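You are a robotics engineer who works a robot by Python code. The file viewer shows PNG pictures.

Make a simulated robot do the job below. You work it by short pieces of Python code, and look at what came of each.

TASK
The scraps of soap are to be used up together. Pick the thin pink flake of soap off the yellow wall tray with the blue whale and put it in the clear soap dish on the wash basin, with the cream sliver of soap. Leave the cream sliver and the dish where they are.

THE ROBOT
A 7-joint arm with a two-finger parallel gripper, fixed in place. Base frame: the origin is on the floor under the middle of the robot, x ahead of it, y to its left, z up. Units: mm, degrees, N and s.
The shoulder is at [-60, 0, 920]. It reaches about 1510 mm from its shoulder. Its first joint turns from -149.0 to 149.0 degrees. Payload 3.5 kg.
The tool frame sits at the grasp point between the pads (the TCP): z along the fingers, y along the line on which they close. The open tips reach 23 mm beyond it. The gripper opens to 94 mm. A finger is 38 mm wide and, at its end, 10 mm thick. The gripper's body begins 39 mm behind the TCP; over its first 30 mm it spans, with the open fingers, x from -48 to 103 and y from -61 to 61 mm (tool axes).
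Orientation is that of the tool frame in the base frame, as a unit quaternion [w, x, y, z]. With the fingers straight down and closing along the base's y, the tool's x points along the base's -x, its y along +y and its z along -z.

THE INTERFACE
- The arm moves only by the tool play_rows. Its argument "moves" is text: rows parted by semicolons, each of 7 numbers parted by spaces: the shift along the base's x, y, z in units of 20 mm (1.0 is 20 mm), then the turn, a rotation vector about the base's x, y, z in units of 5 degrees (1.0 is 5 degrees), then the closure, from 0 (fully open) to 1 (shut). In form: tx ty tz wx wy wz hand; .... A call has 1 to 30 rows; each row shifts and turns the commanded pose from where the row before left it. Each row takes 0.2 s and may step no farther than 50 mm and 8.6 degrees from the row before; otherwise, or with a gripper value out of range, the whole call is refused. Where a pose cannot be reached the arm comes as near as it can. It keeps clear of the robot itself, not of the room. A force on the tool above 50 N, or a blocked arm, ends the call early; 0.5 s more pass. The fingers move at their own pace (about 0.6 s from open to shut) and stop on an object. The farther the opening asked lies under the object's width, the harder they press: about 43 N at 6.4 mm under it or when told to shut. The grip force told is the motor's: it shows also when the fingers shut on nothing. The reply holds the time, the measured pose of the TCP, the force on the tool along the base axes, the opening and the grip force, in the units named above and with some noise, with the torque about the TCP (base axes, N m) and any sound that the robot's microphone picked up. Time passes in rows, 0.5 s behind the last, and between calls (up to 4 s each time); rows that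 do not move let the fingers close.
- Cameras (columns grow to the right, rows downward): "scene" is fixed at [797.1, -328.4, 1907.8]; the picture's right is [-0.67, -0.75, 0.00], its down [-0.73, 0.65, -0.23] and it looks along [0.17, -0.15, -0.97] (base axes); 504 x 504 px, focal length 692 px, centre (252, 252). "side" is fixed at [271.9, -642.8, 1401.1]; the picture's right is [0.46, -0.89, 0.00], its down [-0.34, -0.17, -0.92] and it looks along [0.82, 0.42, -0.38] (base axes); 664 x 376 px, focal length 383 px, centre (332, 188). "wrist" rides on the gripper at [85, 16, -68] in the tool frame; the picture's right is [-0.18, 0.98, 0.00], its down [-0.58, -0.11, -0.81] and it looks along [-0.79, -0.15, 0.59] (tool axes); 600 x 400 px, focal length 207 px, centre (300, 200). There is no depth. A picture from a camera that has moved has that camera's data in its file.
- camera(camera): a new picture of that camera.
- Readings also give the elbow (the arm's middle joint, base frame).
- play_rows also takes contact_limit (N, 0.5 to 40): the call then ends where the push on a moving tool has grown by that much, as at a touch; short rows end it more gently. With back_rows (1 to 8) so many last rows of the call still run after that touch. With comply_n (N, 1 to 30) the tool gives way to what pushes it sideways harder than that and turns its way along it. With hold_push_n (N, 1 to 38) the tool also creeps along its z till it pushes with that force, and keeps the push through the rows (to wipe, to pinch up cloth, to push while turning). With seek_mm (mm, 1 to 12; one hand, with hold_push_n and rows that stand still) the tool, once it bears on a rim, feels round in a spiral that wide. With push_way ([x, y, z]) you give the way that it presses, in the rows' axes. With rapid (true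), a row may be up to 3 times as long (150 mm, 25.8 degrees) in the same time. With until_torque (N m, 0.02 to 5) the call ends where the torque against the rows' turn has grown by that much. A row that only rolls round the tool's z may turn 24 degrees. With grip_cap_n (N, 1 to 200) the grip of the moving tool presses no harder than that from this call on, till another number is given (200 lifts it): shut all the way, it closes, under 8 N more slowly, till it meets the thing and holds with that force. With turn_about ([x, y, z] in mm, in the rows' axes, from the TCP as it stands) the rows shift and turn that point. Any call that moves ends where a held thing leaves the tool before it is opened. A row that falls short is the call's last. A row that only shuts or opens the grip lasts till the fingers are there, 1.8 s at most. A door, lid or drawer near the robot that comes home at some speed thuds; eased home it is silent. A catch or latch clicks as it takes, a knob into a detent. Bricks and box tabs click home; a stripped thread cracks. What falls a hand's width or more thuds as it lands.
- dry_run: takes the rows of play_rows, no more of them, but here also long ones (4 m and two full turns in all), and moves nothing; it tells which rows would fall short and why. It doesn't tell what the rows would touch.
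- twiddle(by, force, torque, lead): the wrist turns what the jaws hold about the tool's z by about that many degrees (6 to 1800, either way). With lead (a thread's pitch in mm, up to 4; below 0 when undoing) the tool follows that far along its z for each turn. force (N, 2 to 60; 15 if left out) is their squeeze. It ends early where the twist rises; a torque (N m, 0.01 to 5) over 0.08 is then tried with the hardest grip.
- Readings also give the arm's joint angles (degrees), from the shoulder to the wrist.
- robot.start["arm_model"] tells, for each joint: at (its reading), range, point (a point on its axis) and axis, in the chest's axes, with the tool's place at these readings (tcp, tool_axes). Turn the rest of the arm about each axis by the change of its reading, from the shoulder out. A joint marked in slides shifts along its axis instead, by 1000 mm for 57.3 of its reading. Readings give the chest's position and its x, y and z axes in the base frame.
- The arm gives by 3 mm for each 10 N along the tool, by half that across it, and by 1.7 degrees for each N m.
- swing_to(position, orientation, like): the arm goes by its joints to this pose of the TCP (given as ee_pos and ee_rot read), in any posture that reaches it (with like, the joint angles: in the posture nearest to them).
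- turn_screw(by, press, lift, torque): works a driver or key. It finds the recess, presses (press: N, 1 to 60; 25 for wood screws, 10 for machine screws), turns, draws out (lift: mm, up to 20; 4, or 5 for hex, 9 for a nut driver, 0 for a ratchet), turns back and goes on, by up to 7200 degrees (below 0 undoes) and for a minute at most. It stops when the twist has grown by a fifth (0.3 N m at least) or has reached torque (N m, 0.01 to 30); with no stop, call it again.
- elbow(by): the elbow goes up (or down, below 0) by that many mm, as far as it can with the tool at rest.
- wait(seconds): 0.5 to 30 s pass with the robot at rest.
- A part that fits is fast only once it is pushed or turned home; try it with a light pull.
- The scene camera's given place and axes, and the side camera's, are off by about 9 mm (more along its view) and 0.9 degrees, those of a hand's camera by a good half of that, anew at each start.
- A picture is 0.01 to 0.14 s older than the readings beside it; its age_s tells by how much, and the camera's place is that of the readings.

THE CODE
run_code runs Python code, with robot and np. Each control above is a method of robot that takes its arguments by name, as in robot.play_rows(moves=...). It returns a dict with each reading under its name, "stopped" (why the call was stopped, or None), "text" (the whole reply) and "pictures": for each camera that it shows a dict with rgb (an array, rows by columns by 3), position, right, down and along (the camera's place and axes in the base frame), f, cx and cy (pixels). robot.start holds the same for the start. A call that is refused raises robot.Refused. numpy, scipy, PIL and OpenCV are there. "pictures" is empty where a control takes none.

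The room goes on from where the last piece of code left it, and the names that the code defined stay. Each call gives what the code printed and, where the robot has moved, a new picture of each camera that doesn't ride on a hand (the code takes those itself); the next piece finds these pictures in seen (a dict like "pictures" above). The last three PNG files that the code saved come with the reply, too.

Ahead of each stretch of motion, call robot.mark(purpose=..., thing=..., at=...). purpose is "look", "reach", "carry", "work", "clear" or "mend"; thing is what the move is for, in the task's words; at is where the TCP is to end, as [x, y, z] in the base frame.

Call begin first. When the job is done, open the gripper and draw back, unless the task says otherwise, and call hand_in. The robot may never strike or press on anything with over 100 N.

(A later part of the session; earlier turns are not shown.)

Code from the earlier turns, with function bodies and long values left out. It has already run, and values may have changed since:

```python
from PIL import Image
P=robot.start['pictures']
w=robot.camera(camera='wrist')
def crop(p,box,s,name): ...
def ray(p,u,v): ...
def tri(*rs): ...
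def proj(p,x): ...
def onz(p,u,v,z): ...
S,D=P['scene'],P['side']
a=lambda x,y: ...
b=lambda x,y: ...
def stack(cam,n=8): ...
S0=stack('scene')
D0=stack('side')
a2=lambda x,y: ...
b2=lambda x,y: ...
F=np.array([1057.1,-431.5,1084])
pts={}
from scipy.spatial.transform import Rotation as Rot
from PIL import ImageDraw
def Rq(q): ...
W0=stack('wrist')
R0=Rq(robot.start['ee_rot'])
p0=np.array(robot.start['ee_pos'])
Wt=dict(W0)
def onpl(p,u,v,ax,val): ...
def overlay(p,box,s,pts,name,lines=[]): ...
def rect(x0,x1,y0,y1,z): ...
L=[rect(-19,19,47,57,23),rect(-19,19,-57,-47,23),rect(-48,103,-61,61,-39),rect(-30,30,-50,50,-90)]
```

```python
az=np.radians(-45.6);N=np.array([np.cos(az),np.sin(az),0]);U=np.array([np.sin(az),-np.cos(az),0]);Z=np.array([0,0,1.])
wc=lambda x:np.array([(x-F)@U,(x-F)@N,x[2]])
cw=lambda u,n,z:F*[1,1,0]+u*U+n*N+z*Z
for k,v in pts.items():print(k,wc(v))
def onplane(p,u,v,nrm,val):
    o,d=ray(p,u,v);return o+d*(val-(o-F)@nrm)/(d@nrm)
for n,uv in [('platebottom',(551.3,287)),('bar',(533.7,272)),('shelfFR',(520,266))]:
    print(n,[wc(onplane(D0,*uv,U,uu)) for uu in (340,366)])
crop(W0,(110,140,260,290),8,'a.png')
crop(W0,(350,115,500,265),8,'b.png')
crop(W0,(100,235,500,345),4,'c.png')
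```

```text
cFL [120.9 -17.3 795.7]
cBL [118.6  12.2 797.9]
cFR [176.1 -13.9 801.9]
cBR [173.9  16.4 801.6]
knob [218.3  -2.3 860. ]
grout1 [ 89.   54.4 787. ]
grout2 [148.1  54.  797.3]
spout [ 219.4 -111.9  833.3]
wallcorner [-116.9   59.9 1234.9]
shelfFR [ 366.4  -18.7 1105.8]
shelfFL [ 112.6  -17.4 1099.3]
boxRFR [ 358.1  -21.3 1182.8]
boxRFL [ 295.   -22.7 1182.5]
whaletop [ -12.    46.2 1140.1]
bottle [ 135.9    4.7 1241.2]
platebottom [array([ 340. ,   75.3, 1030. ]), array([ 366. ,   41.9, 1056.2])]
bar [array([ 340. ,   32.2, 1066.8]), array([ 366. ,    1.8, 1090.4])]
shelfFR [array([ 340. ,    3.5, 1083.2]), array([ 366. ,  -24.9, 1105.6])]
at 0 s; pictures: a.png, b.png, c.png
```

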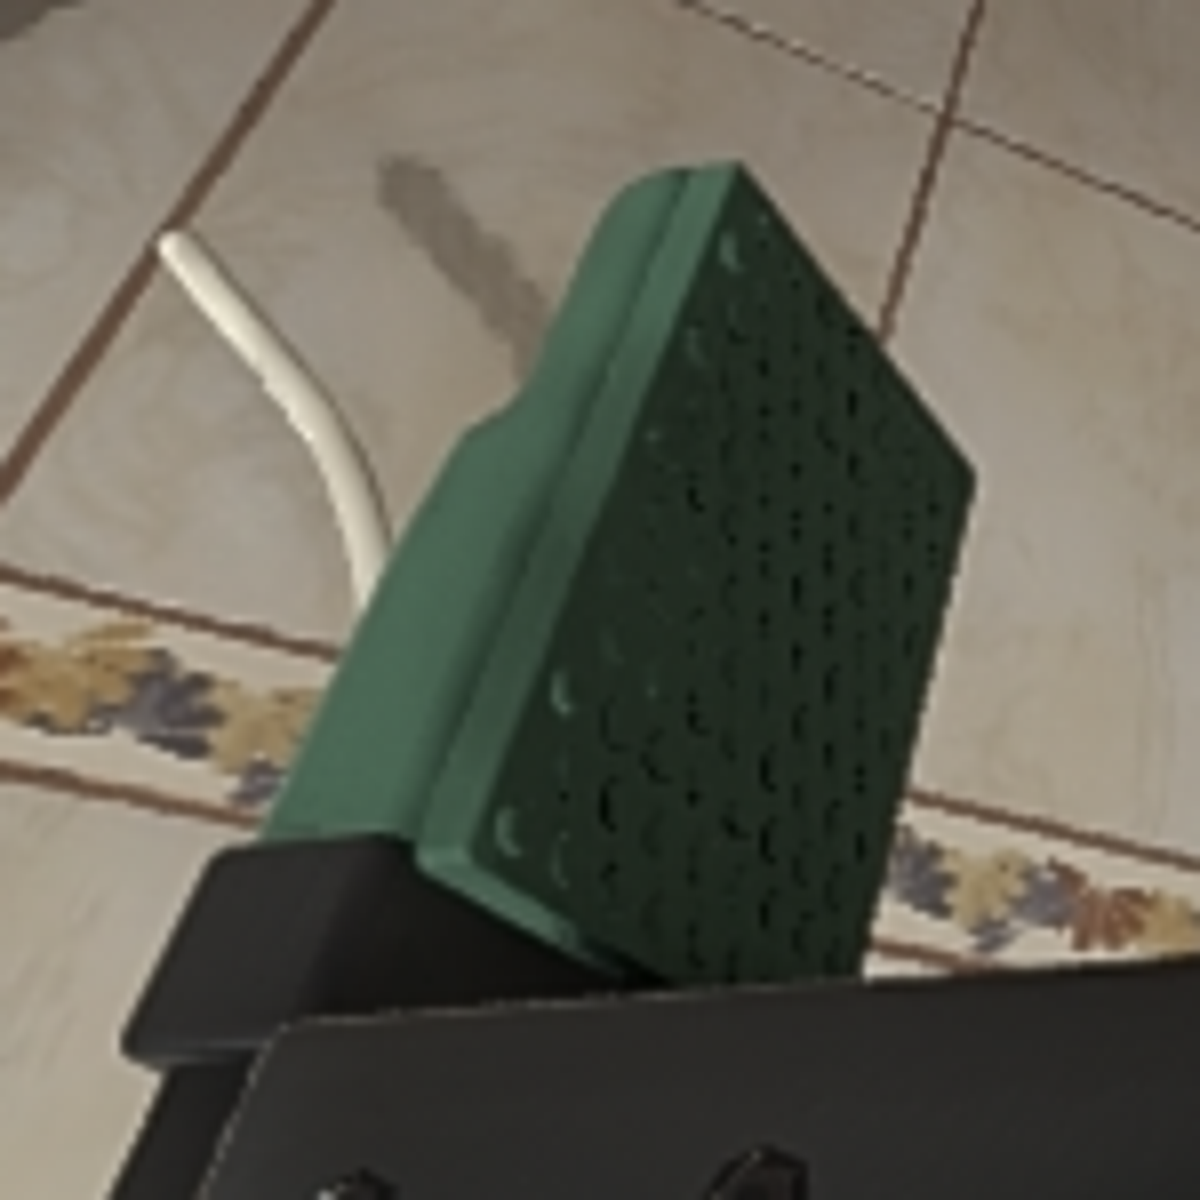

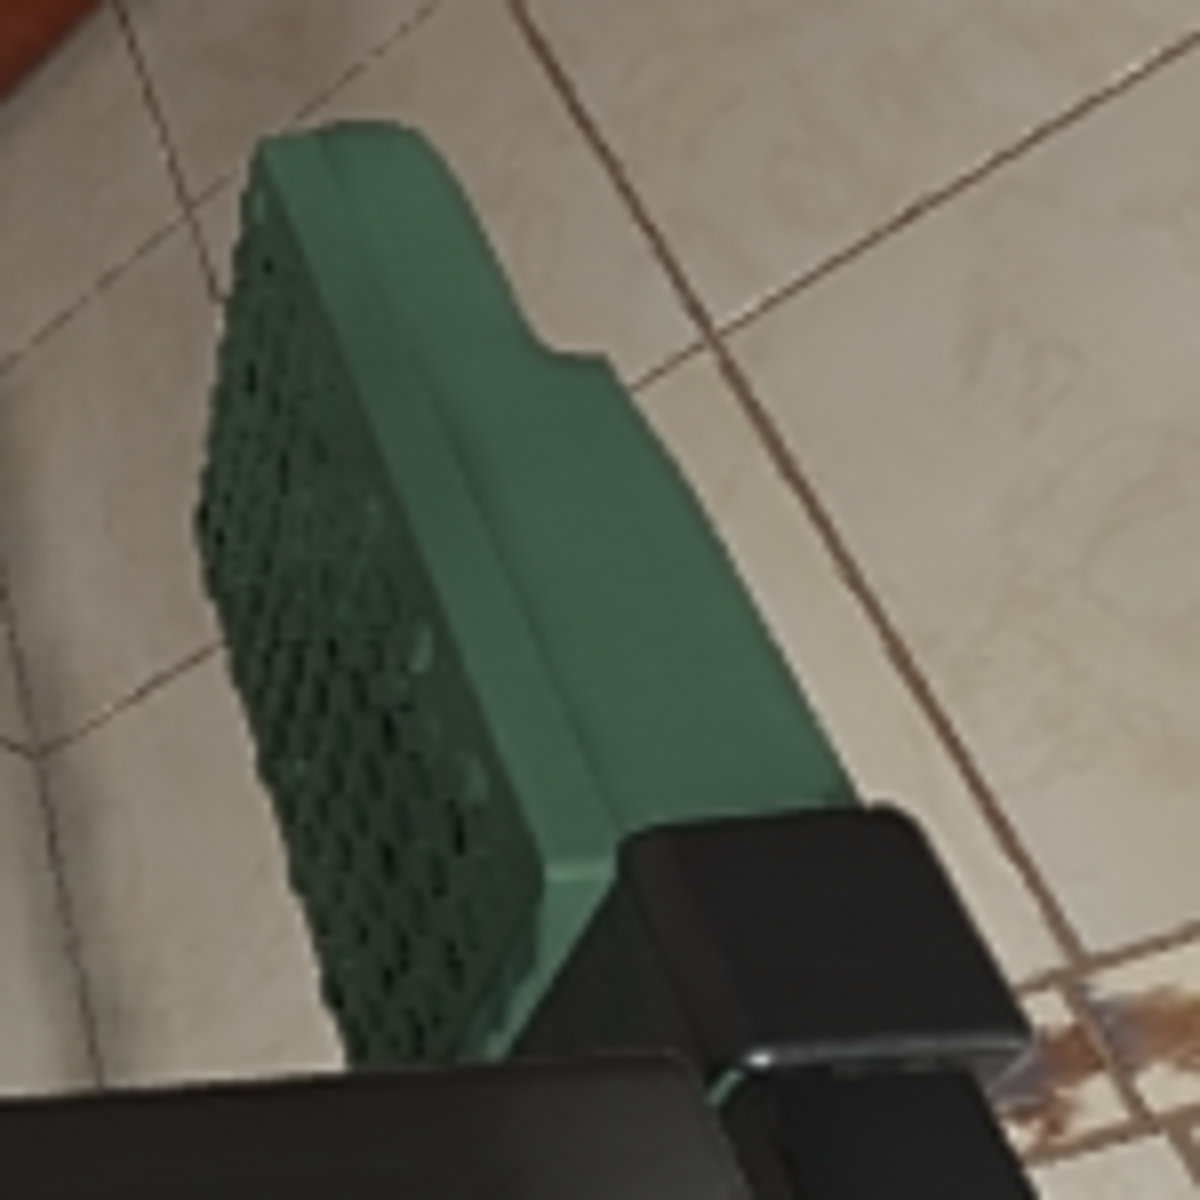

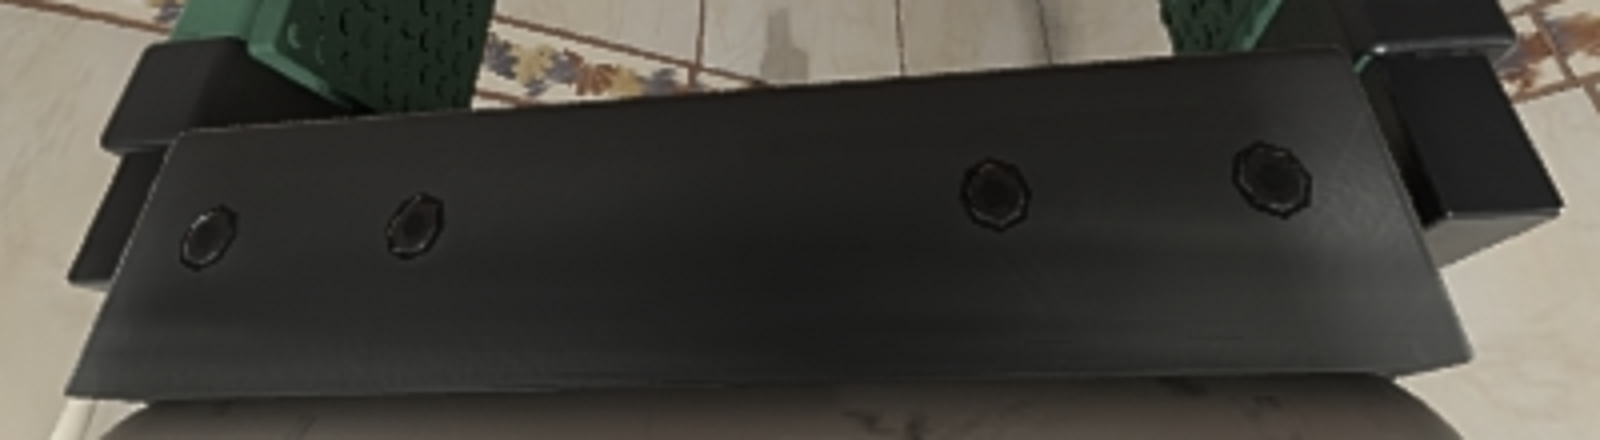

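```python
from scipy.optimize import least_squares
fa=lambda x,y:(110+x/8,140+y/8);fb=lambda x,y:(350+x/8,115+y/8);fc=lambda x,y:(100+x/4,235+y/4)
def pert(p,d):
    q=dict(p);R=Rot.from_rotvec(np.radians(d[3:6])).as_matrix()
    q['position']=p['position']+d[:3]
    for k in('right','down','along'):q[k]=R@p[k]
    return q
def handres(c,g):
    hw,zb,xr,yr,z1,z2,s1,s2,zs,zt=g
    obs=[((hw,-47,zt),fa(738,160)),((-hw,-47,zt),fa(975,472)),((hw,-47,zb),fa(468,853)),
     ((hw,47,zt),fb(259,140)),((-hw,47,zt),fb(196,525)),((hw,47,zb),fb(545,870)),
     ((xr,-yr,z1),fc(182,132)),((xr,yr,z1),fc(1343,46)),((xr,-yr,z2),fc(65,394)),((xr,yr,z2),fc(1472,358)),
     ((xr,-s1,zs),fc(208,237)),((xr,s1,zs),fc(1272,179)),((xr,-s2,zs),fc(415,226)),((xr,s2,zs),fc(995,194))]
    return np.concatenate([(proj(c,x)-uv)/0.5 for x,uv in obs]+[[(hw-19)/0.7,(z1+39)/1.0,(zt-22.7)/0.5]])
g0=[19,-30,20,50,-39,-62,40,20,-50,23]
r=least_squares(lambda d:np.r_[handres(pert(Wt,d),d[6:]),d[:3]/4,d[3:6]/0.5],np.r_[np.zeros(6),g0])
print(np.round(r.x,2).tolist());print(r.fun)
Wc=pert(Wt,r.x);dW=r.x.copy()
def Rtool(tilt,yaw=0,side=0):
    t=np.radians(tilt);z=np.sin(t)*N-np.cos(t)*Z;x=-np.cos(t)*N-np.sin(t)*Z
    return Rot.from_rotvec(np.radians(side)*N).as_matrix()@Rot.from_rotvec(np.radians(yaw)*Z).as_matrix()@np.c_[x,np.cross(z,x),z]
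def mkrows(ps,Rs,hs):
    out=[]
    for i in range(1,len(ps)):
        d=(ps[i]-ps[i-1])/20;wv=np.degrees(Rot.from_matrix(Rs[i]@Rs[i-1].T).as_rotvec())/5
        out.append(' '.join('%.4f'%v for v in [*d,*wv,hs[i]]))
    return '; '.join(out)
from math import comb
def bez(cp,s):
    n=len(cp)-1;return sum(comb(n,i)*s**i*(1-s)**(n-i)*np.array(c,float) for i,c in enumerate(cp))
def path(cp,Ra,Rb,ha,hb,n):
    ss=np.linspace(0,1,400);xs=np.array([bez(cp,s) for s in ss]);al=np.r_[0,np.cumsum(np.linalg.norm(np.diff(xs,axis=0),axis=1))]
    t=np.linspace(0,1,n+1);e=(1-np.cos(np.pi*t))/2
    ps=[bez(cp,np.interp(k*al[-1],al,ss)) for k in e];rv=Rot.from_matrix(Rb@Ra.T).as_rotvec()
    return ps,[Rot.from_rotvec(rv*k).as_matrix()@Ra for k in e],[ha+(hb-ha)*k for k in e]
hand=lambda mm:1-mm/94
p1=cw(-3,-30,1150);R1=Rtool(5)
pl=path([p0,p0+[0,-150,70],cw(-20,-110,1185),p1],R0,R1,0,hand(68),18)
rows=mkrows(*pl)
print(robot.dry_run(moves=rows)['text'])
print([wc(x) for x in pl[0]])
```

```text
[0.53, 0.92, 6.05, -0.36, -0.03, 0.06, 17.92, -27.62, 24.92, 46.15, -38.6, -57.33, 39.01, 21.41, -47.19, 22.5]
[ 0.5  0.4  0.1 -0.5 -0.2 -0.  -0.5 -0.8  0.3  0.9  0.  -0.1 -1.7  0.5
 -1.2 -0.6 -0.  -0.7  0.   0.6  1.1  0.   0.7  0.1  0.4 -0.1  0.3  0.1
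 -1.5  0.4 -0.4  0.1  0.2  1.5 -0.7 -0.1  0.1]
every row is in reach
[array([-277.7, -402.6, 1071.6]), array([-275.3, -400.2, 1073.1]), array([-268.5, -393.1, 1077.6]), array([-257.2, -381.4, 1084.5]), array([-241.9, -365.1, 1093.4]), array([-223.2, -344.6, 1103.6]), array([-201.5, -320.2, 1114.3]), array([-177.6, -292.7, 1125. ]), array([-152.4, -262.7, 1135.2]), array([-126.8, -231.1, 1144.2]), array([-101.7, -198.6, 1151.8]), array([ -77.9, -166.4, 1157.5]), array([ -56.4, -135.3, 1161. ]), array([ -38. , -106.4, 1162.4]), array([ -23.4,  -80.7, 1161.4]), array([ -13. ,  -59.2, 1158.6]), array([  -6.7,  -43.2, 1154.8]), array([  -3.8,  -33.3, 1151.4]), array([  -3.,  -30., 1150.])]
at 0 s; pictures: scene, side
```

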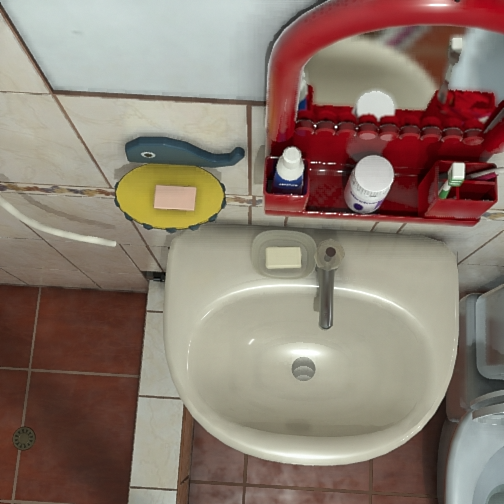

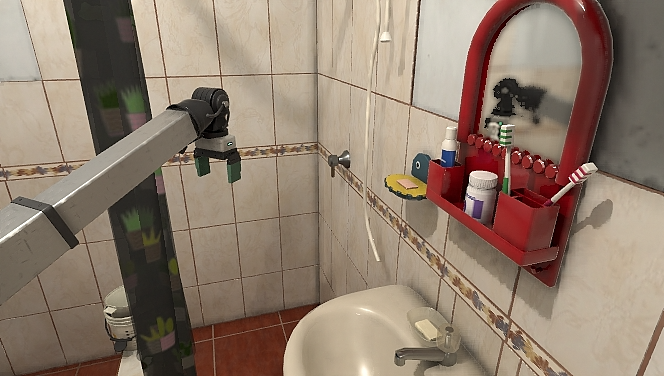

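```python
robot.mark(purpose='reach',thing='thin pink flake of soap',at=[1056,-430,1103])
def show(r): print(r['text']); print('wall coords',wc(np.array(r['ee_pos'])))
r=robot.play_rows(moves=rows);show(r)
pc,Rc,hc=p1.copy(),R1.copy(),hand(68)
def wcam(p):
    # corrected wrist camera in the base frame, and the tool pose that it implies
    A=np.c_[p['right'],p['down'],p['along']];At=np.c_[Wt['right'],Wt['down'],Wt['along']]
    R=Rot.from_matrix(A@At.T).as_matrix();t=p['position']-R@Wt['position']
    q=dict(p);q['position']=t+R@Wc['position']
    for k in('right','down','along'):q[k]=R@Wc[k]
    q['R']=R;q['t']=t;return q
W1=wcam(stack('wrist'));S1=stack('scene');D1=stack('side');r1=r
print(W1['t'])
FC=[np.array(v) for v in([1064.9,-403.8,1083.],[1085.4,-424.,1083.9],[1049.6,-459.3,1084.5],[1028.6,-438.9,1083.9])]
def fingers(t,R,op):
    h=op/2;return [[t+R@v for v in l] for l in (rect(-18,18,h,h+10,22.5),rect(-18,18,-h-10,-h,22.5),rect(-25,25,-46,46,-38.6))]
overlay(W1,(0,0,600,400),2,FC,'a.png')
overlay(S1,(40,80,300,320),5,FC,'b.png',fingers(W1['t'],W1['R'],r['opening']))
overlay(D1,(330,50,480,220),7,FC,'c.png',fingers(W1['t'],W1['R'],r['opening']))
```

```text
time_s: 4.8
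ee_pos: [1038.5, -408.1, 1150.1]
ee_rot: [0.044, 0.388, 0.921, -0.017]
force: [-0.4, -0.1, 0.1]
wrist_torque: [0.02, -0.02, 0.01]
opening: 68.2
finger_force: 0.1
joint angles: [20.0, 109.2, 17.7, 21.6, -2.2, -104.4, 25.0]
elbow: [938.3, -367.8, 1290.8]
joints allow a turn about the tool's z of: [140.0, -190.0]
chest position: [-59.7, -0.2, 919.4]
chest axes: [[1.0, 0.0, 0.0], [0.0, 1.0, 0.0005], [0.0, -0.0005, 1.0]]
wall coords [  -3.1  -29.7 1150.1]
[1036.  -407.3 1151. ]
at 5 s; pictures: scene, side, a.png, b.png, c.png
```

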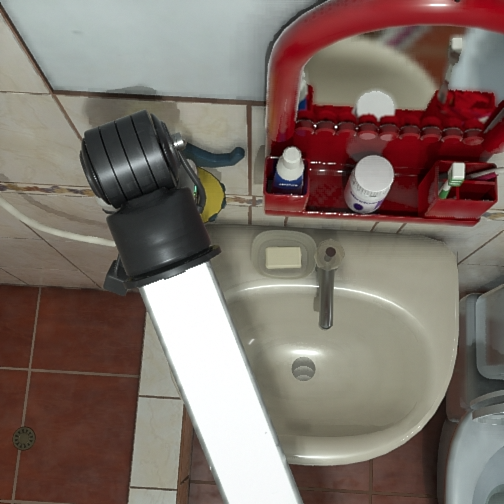

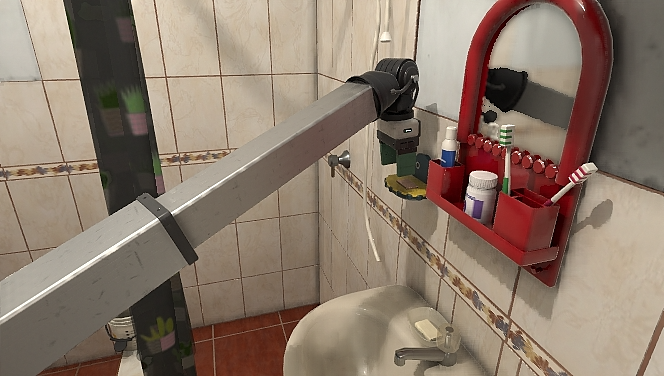

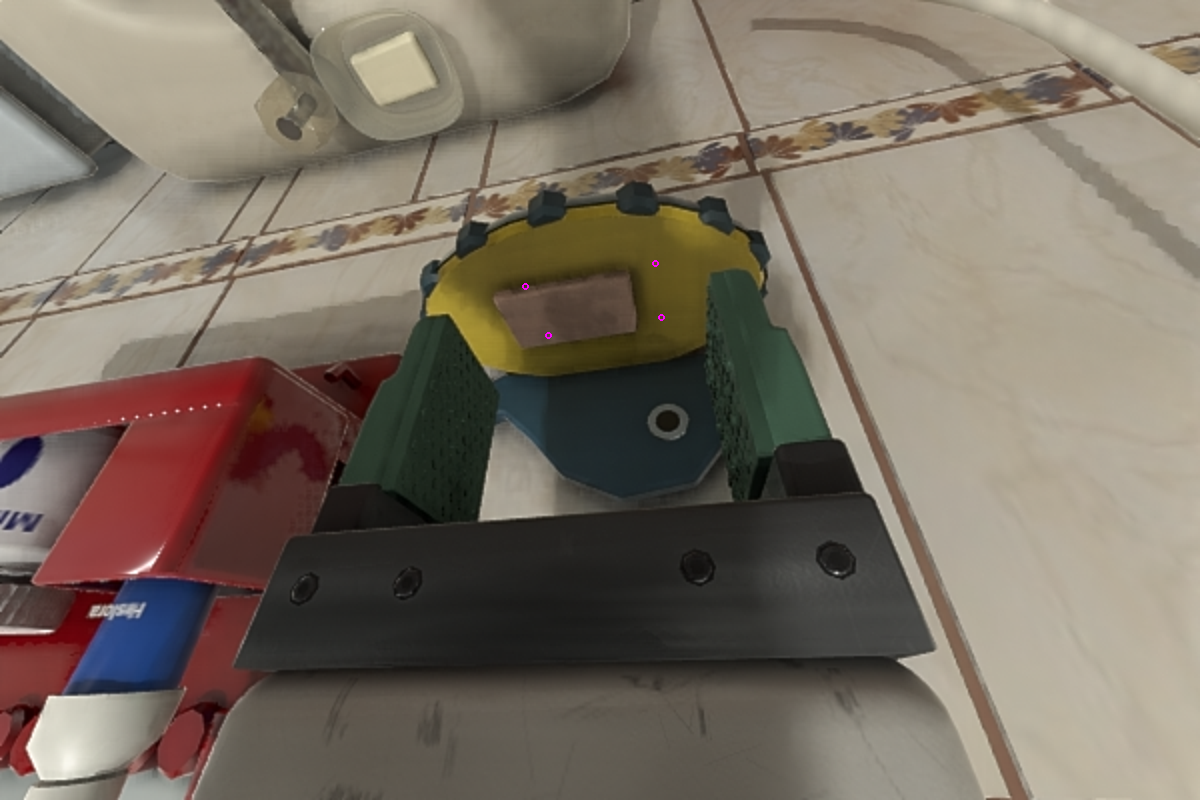

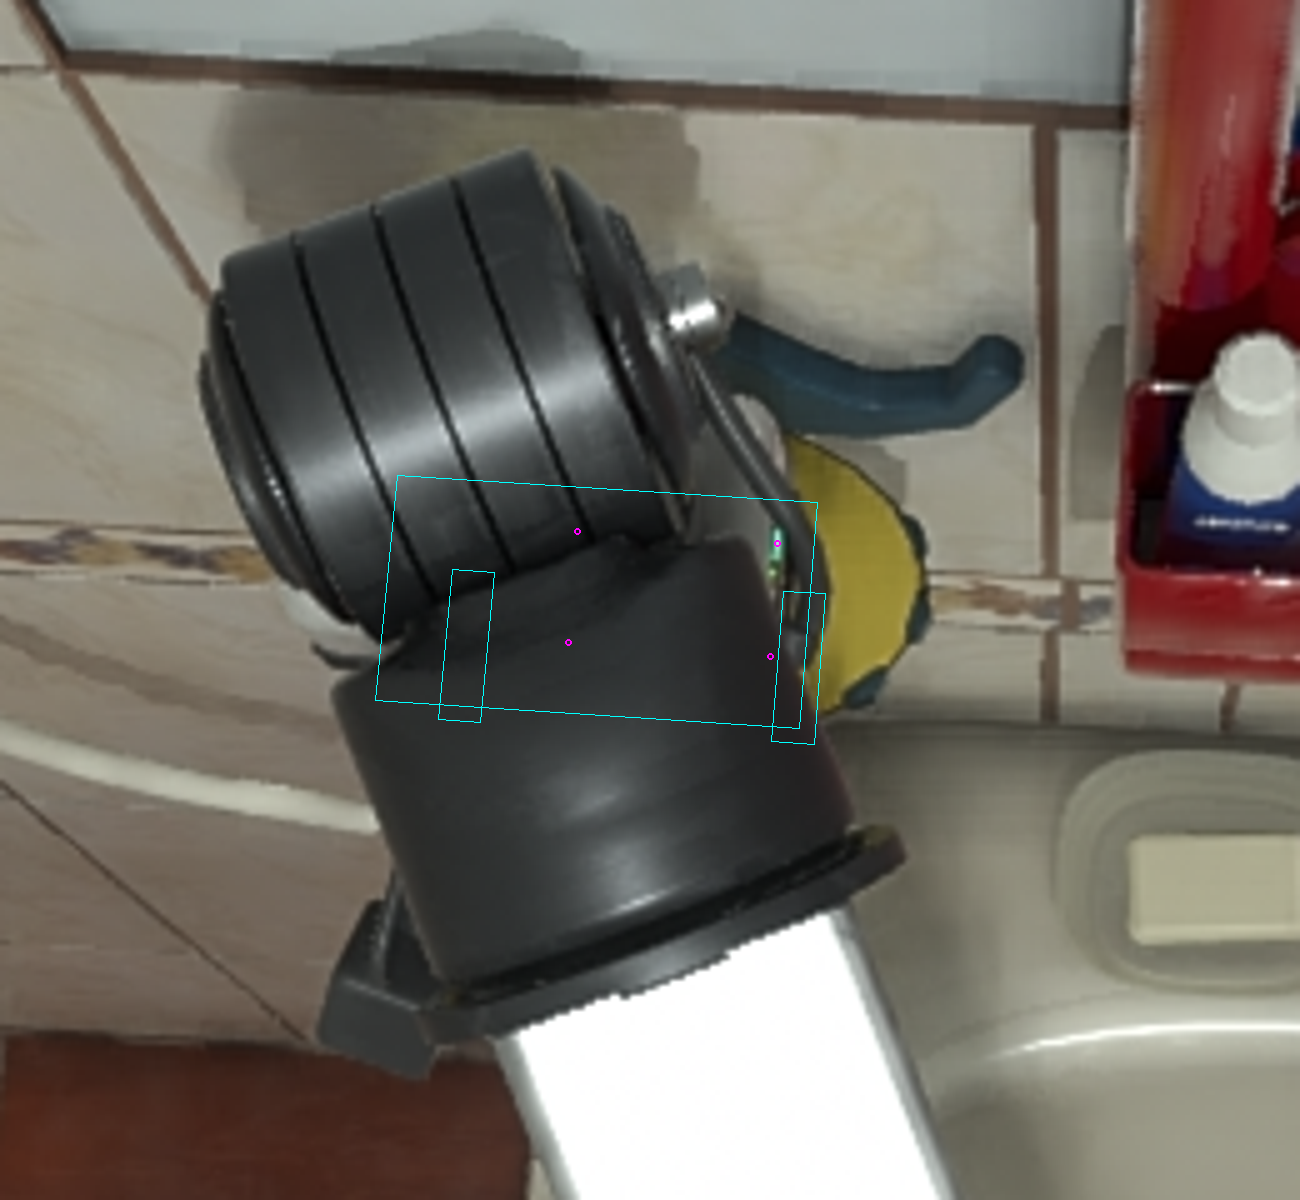

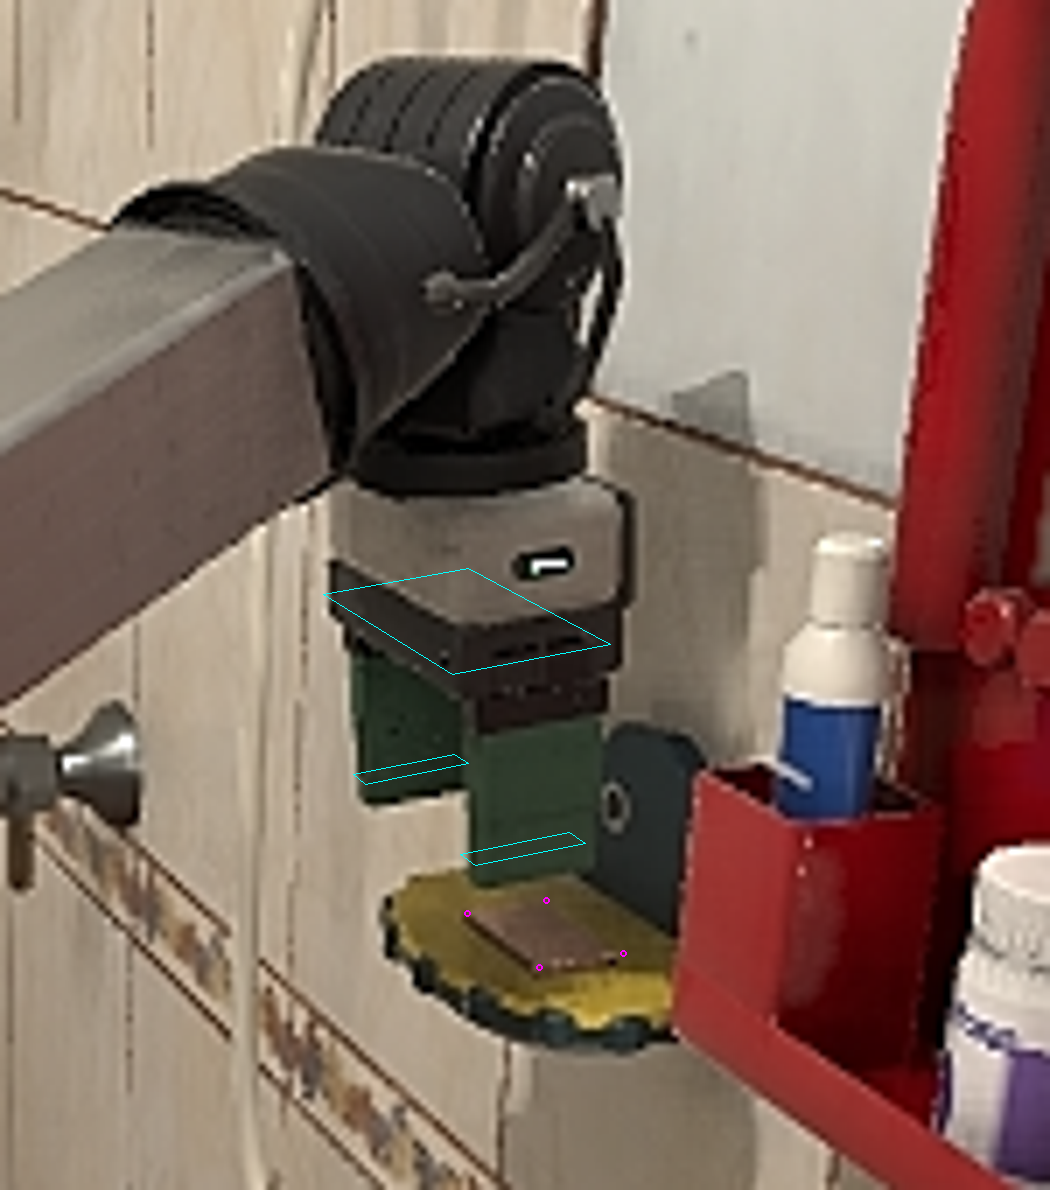

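```python
ps=[robot.camera(camera='wrist')['pictures']['wrist'] for _ in range(6)]
for p in ps: print(p['position'],np.round(p['along'],4).tolist())
def cropg(p,box,s,name,g=0.7):
    q={'rgb':(255*(p['rgb']/255.)**g).astype(np.uint8)};crop(q,box,s,name)
cropg(W1,(200,80,400,260),7,'a.png')
crop(W1,(90,0,290,130),7,'b.png')
crop(S0,(105,130,265,240),9,'c.png')
```

```text
[ 985.8 -330.2 1211.2] [0.4846, -0.7054, -0.5173]
[ 985.8 -330.2 1211.2] [0.4846, -0.7054, -0.5173]
[ 985.8 -330.2 1211.2] [0.4846, -0.7054, -0.5173]
[ 985.8 -330.2 1211.2] [0.4846, -0.7054, -0.5173]
[ 985.8 -330.2 1211.2] [0.4846, -0.7054, -0.5173]
[ 985.8 -330.2 1211.2] [0.4846, -0.7054, -0.5173]
at 5 s; pictures: a.png, b.png, c.png
```

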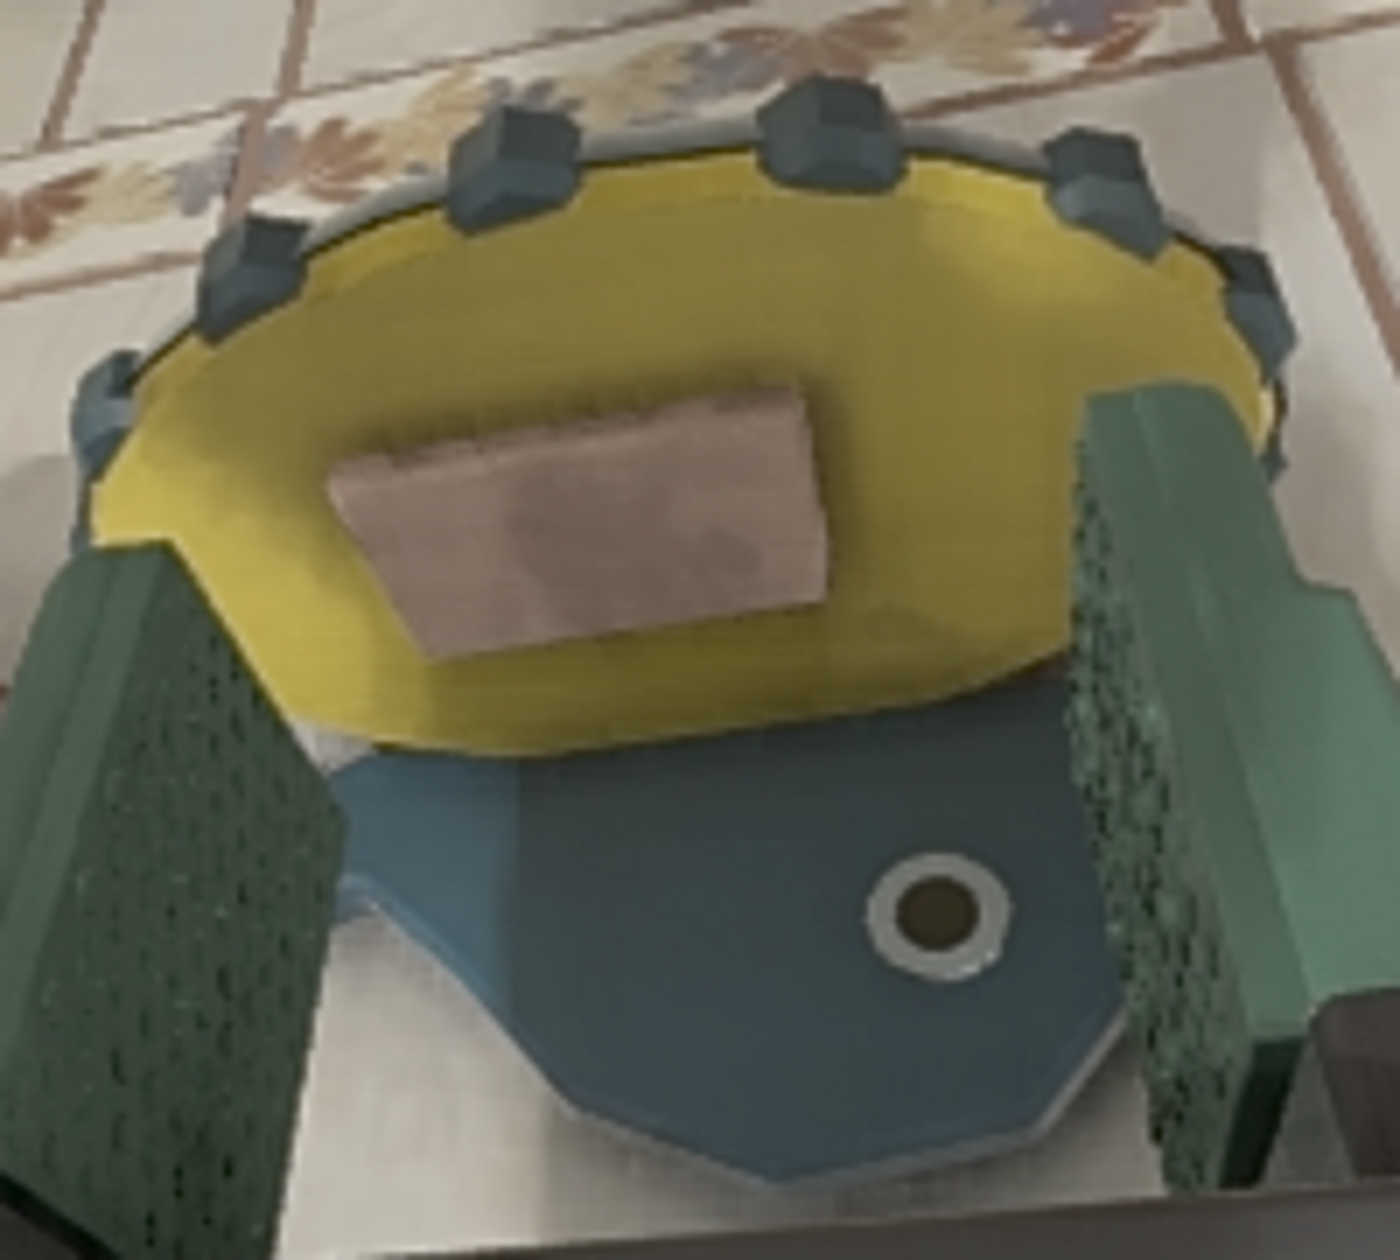

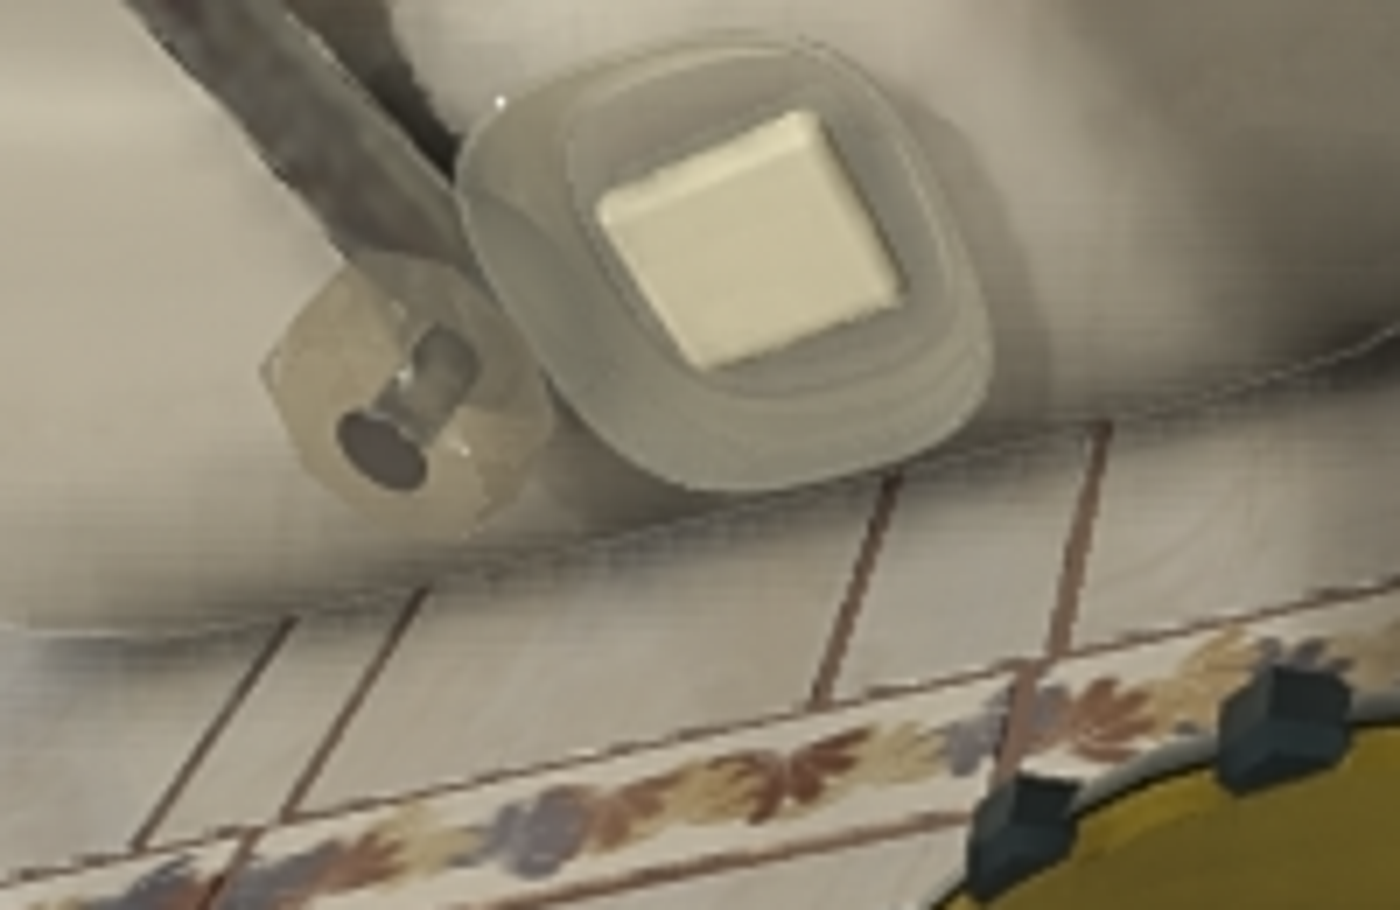

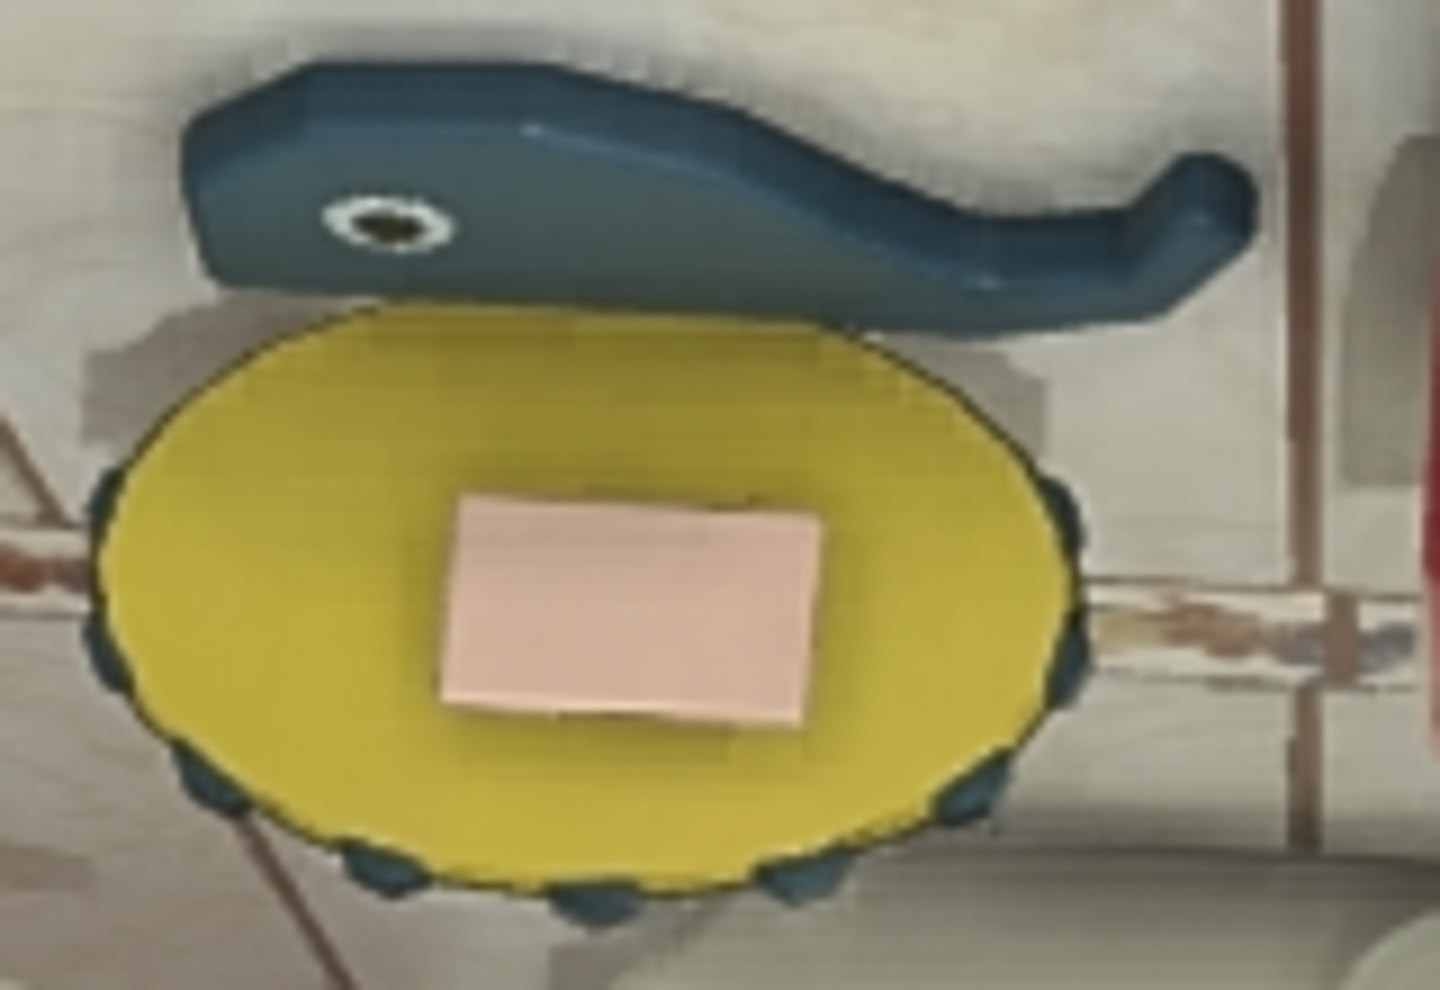

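```python
wa=lambda x,y:(200+x/7,80+y/7);wb=lambda x,y:(90+x/7,y/7);sc=lambda x,y:(105+x/9,130+y/9);d4=lambda x,y:(330+x/4,y/4)
d0=lambda x,y:(150+x/8,70+y/8);d1=lambda x,y:(330+x/7,50+y/7);s1=lambda x,y:(40+x/5,80+y/5);h2=lambda x,y:(x/2,y/2)
poses={'W0':(p0,R0),'W1':(np.array(r1['ee_pos']),Rq(r1['ee_rot']))}
t,R=poses['W1'];Wn=dict(ps[0]);Wn['position']=R.T@(ps[0]['position']-t)
for k in('right','down','along'):Wn[k]=R.T@ps[0][k]
print(Wn['position'],np.round(Wn['along'],4).tolist())
obs={
'FL':{'S':sc(441,695),'D':b(265,405),'W1':wa(806,412)},
'BL':{'S':sc(461,493),'D':b(372,388),'W1':wa(826,600)},
'BR':{'S':sc(823,516),'D':b(482,464),'W1':wa(430,660)},
'FR':{'S':sc(803,720),'D':b(368,482),'W1':wa(330,487)},
'eye':{'S':sc(390,225),'D':b(480,250),'W1':wa(938,913)},
'cFL':{'S':a2(242,452),'D':b2(352,432),'W1':wb(808,143)},
'cBL':{'S':a2(240,292),'D':b2(465,390),'W1':wb(890,305)},
'cFR':{'S':a2(548,446),'D':b2(497,583),'W1':wb(603,222)},
'cBR':{'S':a2(543,287),'D':b2(620,545),'W1':wb(702,372)},
'knob':{'S':a2(817,330),'D':b2(695,493),'W1':wb(381,451)},
'g1':{'S':a2(88,88),'W1':wb(1103,424)},
'g1t':{'S':sc(1304,685),'D':d4(443,1110),'W1':wb(1055,660)},
'g2t':{'D':b2(762,135),'W1':wb(820,707)},
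'boxFL':{'S':a(822,365),'D':b(601,203),'W1':h2(155,577)},
'boxFR':{'S':a(1035,375),'D':b(750,280),'W1':h2(35,581)},
'wallc':{'S':(53,92),'D':d4(326,422)},
'hose':{'S':(348/3,732/3),'D':d4(196,1043),'W0':fa(165,236)},
'fdrain':{'S':(72/3,1315/3),'W0':h2(655,32)},
'gx':{'W0':h2(177,463),'W1':h2(765,172),'D':d4(290,875)},
}
hobs=[('D','W0',(18,-56,22.5),d0(648,905)),('D','W0',(-18,-56,22.5),d0(727,870)),('D','W0',(18,47,22.5),d0(402,855)),('D','W0',(-18,47,22.5),d0(482,822)),
('D','W1',(18,-43,22.5),d1(478,887)),('D','W1',(-18,-43,22.5),d1(597,868)),('D','W1',(18,34,22.5),d1(368,803))]
tobs=[((1,-34.1),wa(170,540)),((-1,-34.1),wa(347,822)),((1,34.1),wa(1088,398))]
def cams(d):
    C={'S':pert(S,d[:6]),'D':pert(D,d[6:12])};Wk=pert(Wn,d[12:18]);C['T']=Wk
    for k,(t,R) in poses.items():
        q=dict(Wk);q['position']=t+R@Wk['position']
        for j in('right','down','along'):q[j]=R@Wk[j]
        C[k]=q
    return C
def solve():
    names=list(obs);C=cams(np.zeros(18))
    X0=np.array([tri(*[ray(C[c],*uv) for c,uv in obs[n].items()])[0] for n in names])
    def res(d):
        C=cams(d);g=d[18:28];X=dict(zip(names,d[28:].reshape(-1,3)));o=[]
        for n in names:
            for c,uv in obs[n].items():o.append((proj(C[c],X[n])-uv)/(1.5 if n.startswith('box') else 0.6))
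        for c,k,x,uv in hobs:o.append((proj(C[c],poses[k][0]+poses[k][1]@x)-uv)/0.7)
        for (sx,y),uv in tobs:o.append((proj(C['T'],(sx*g[0],y,g[9]))-uv)/0.7)
        o+=[handres(C['T'],g),d[:3]/7,d[3:6]/.6,d[6:9]/7,d[9:12]/.6,d[12:15]/4,d[15:18]/.4]
        zz=np.array([X[k][2] for k in('FL','BL','BR','FR')]);o.append((zz-zz.mean())/.4)
        zz=np.array([X[k][2] for k in('cFL','cBL','cBR','cFR')]);o.append((zz-zz.mean())/1)
        return np.concatenate(o)
    r=least_squares(res,np.r_[np.zeros(18),dW[6:],X0.ravel()],loss='soft_l1')
    print(np.round(r.x[:28],2).tolist(),'rms',np.sqrt(np.mean(r.fun**2)))
    C=cams(r.x);X=dict(zip(names,r.x[28:].reshape(-1,3)))
    for n in names:print(n,X[n],wc(X[n]),{c:np.round(proj(C[c],X[n])-uv,1).tolist() for c,uv in obs[n].items()})
    return C,X
C,X=solve()
print(wc(np.mean([X[k] for k in('FL','BL','BR','FR')],0)))
```

```text
[ 86.4  16.9 -69.5] [-0.7908, -0.1476, 0.594]
[-0.65, -2.57, -10.29, -0.07, 0.22, 0.09, -0.55, -2.78, 3.87, -0.14, -0.33, 0.24, -1.64, 2.06, 7.12, -0.29, -0.01, -0.02, 17.94, -27.73, 24.98, 46.03, -38.77, -57.46, 38.88, 21.34, -47.36, 22.38] rms 0.633305919787109
FL [1055.1 -406.  1095.2] [ -16.5  -19.6 1095.2] {'S': [-0.4, -0.1], 'D': [-0.1, -0.3], 'W1': [-0.3, -0.0]}
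BL [1074.3 -426.5 1095.4] [ -15.7    8.5 1095.4] {'S': [0.3, 0.2], 'D': [0.6, 0.2], 'W1': [0.3, -0.1]}
BR [1040.4 -460.6 1095.3] [  32.3    9.1 1095.3] {'S': [-0.5, -0.2], 'D': [0.2, 0.1], 'W1': [-0.3, -0.2]}
FR [1020.  -440.3 1095.2] [  32.7  -19.7 1095.2] {'S': [-0.1, -0.2], 'D': [-0.3, -0.1], 'W1': [-0.1, 0.0]}
eye [1099.6 -440.3 1122.8] [ -24.2   36.  1122.8] {'S': [0.4, 0.1], 'D': [-0.1, 0.3], 'W1': [0.3, 0.1]}
cFL [ 950.2 -505.9  814.5] [128.4 -21.6 814.5] {'S': [0.5, 0.2], 'D': [0.8, -1.0], 'W1': [0.2, -0.3]}
cBL [ 972.5 -525.2  814.8] [126.    7.8 814.8] {'S': [0.4, -0.1], 'D': [0.8, -0.3], 'W1': [0.3, -0.9]}
cFR [ 915.9 -545.5  814.8] [180.6 -17.3 814.8] {'S': [-0.7, 0.3], 'D': [0.4, 0.2], 'W1': [-0.2, 0.2]}
cBR [ 938.7 -565.3  814.7] [178.2  12.7 814.7] {'S': [-0.7, -0.3], 'D': [0.1, 0.2], 'W1': [-0.5, -0.0]}
knob [ 893.9 -582.6  872.5] [222.3  -6.3 872.5] {'S': [-0.2, 0.1], 'D': [-0.1, 0.2], 'W1': [-0.1, 0.2]}
g1 [1023.6 -533.2  795.7] [ 95.1  49.3 795.7] {'S': [-0.1, -0.3], 'W1': [-0.2, -0.2]}
g1t [1024.5 -534.6  895.2] [ 95.4  50.8 895.2] {'S': [0.1, -0.2], 'D': [0.1, -0.2], 'W1': [0.0, -0.4]}
g2t [ 984.  -576.1  893.4] [153.4  52.2 893.4] {'D': [0.1, -0.0], 'W1': [-0.0, -0.1]}
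boxFL [ 956.9 -496.7 1184.5] [ 117.2  -23.5 1184.5] {'S': [1.1, 1.8], 'D': [-0.5, 0.0], 'W1': [0.6, 0.5]}
boxFR [ 925.7 -530.  1183.1] [ 162.9  -21.6 1183.1] {'S': [0.8, 1.2], 'D': [-0.9, 0.8], 'W1': [0.5, 0.7]}
wallc [1170.1 -393.9 1243.6] [-107.1   52.2 1243.6] {'S': [0.0, -0.1], 'D': [-0.2, 0.0]}
hose [1138.  -347.2  814.7] [-116.8   -3.6  814.7] {'S': [0.0, 0.0], 'D': [-0.2, 0.7], 'W0': [-0.0, 0.7]}
fdrain [1134.1  141.1   58.9] [-455.6 -355.3   58.9] {'S': [0.2, 0.2], 'W0': [0.2, 0.4]}
gx [1165.5 -393.8  945.2] [-103.8   48.9  945.2] {'W0': [0.3, 0.7], 'W1': [-0.5, 0.0], 'D': [-1.0, 0.2]}
[   8.2   -5.4 1095.3]
at 5 s; pictures: none, as the robot has not moved
```

```python
print('whale top',wc(onplane(C['W1'],*wa(775,1190),N,37)))
print('flake bottom',wc(onplane(C['W1'],*wa(803,390),N,-19.6)),wc(onplane(C['W1'],*wa(332,465),N,-19.6)))
print('wrist corner',wc(onz(C['S'],*s1(530,150),1337)))
for uv in [(636,500),(634,600),(620,615)]:print('rear part',[wc(onplane(C['D'],*d1(*uv),U,uu)) for uu in(5,20,30)])
def go(cp,Rb,hb,n,**kw):
    global pc,Rc,hc
    pl=path([pc]+cp,Rc,Rb,hc,hb,n);r=robot.play_rows(moves=mkrows(*pl),**kw);show(r)
    pc,Rc,hc=np.array(cp[-1],float),Rb,hb
    if r['stopped']:pc=np.array(r['ee_pos']);Rc=Rq(r['ee_rot'])
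    return r
r2=go([cw(7,-10,1144),cw(8.2,-7.5,1127)],Rtool(2.5),hand(64),6)
poses['W2']=(np.array(r2['ee_pos']),Rq(r2['ee_rot']))
def wview(k,rgb):
    t,R=poses[k];q=dict(C['T']);q['position']=t+R@q['position']
    for j in('right','down','along'):q[j]=R@q[j]
    q['rgb']=rgb;return q
W2=wview('W2',stack('wrist')['rgb']);D2=dict(C['D'],rgb=stack('side')['rgb'])
FC=[X[k] for k in('FL','BL','BR','FR')]
print([(proj(W2,x)-(190,110))*7 for x in FC])
cropg(W2,(190,110,400,280),7,'a.png')
overlay(D2,(350,70,470,220),8,FC,'b.png',fingers(*poses['W2'],r2['opening']))
```

```text
whale top [  -2.5   37.  1154.3]
flake bottom [ -16.5  -19.6 1092.1] [  32.8  -19.6 1091.9]
wrist corner [   7.9   -2.9 1337. ]
rear part [array([   5. ,   16.1, 1231.3]), array([  20. ,    7.3, 1235. ]), array([  30. ,    1.5, 1237.5])]
rear part [array([   5. ,   18.6, 1200.5]), array([  20. ,    9.8, 1204.8]), array([  30. ,    3.9, 1207.7])]
rear part [array([   5. ,   14.3, 1196.1]), array([  20. ,    5.6, 1200.6]), array([  30. ,   -0.3, 1203.5])]
time_s: 6.3
ee_pos: [1046.5, -431.2, 1128.5]
ee_rot: [0.021, 0.387, 0.922, -0.007]
force: [0.0, 0.1, 0.3]
wrist_torque: [0.0, 0.01, -0.03]
opening: 64.9
finger_force: 0.1
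joint angles: [21.1, 107.9, 18.2, 22.0, -0.9, -105.6, 24.2]
elbow: [954.2, -393.0, 1268.4]
joints allow a turn about the tool's z of: [140.0, -190.0]
chest position: [-59.7, -0.3, 919.4]
chest axes: [[1.0, 0.0, 0.0], [0.0, 1.0, 0.0005], [0.0, -0.0005, 1.0]]
wall coords [   7.4   -7.6 1128.5]
[array([993. , 172.9]), array([1002.1,  417.7]), array([511.3, 488. ]), array([392.7, 267.7])]
at 6 s; pictures: scene, side, a.png, b.png
```

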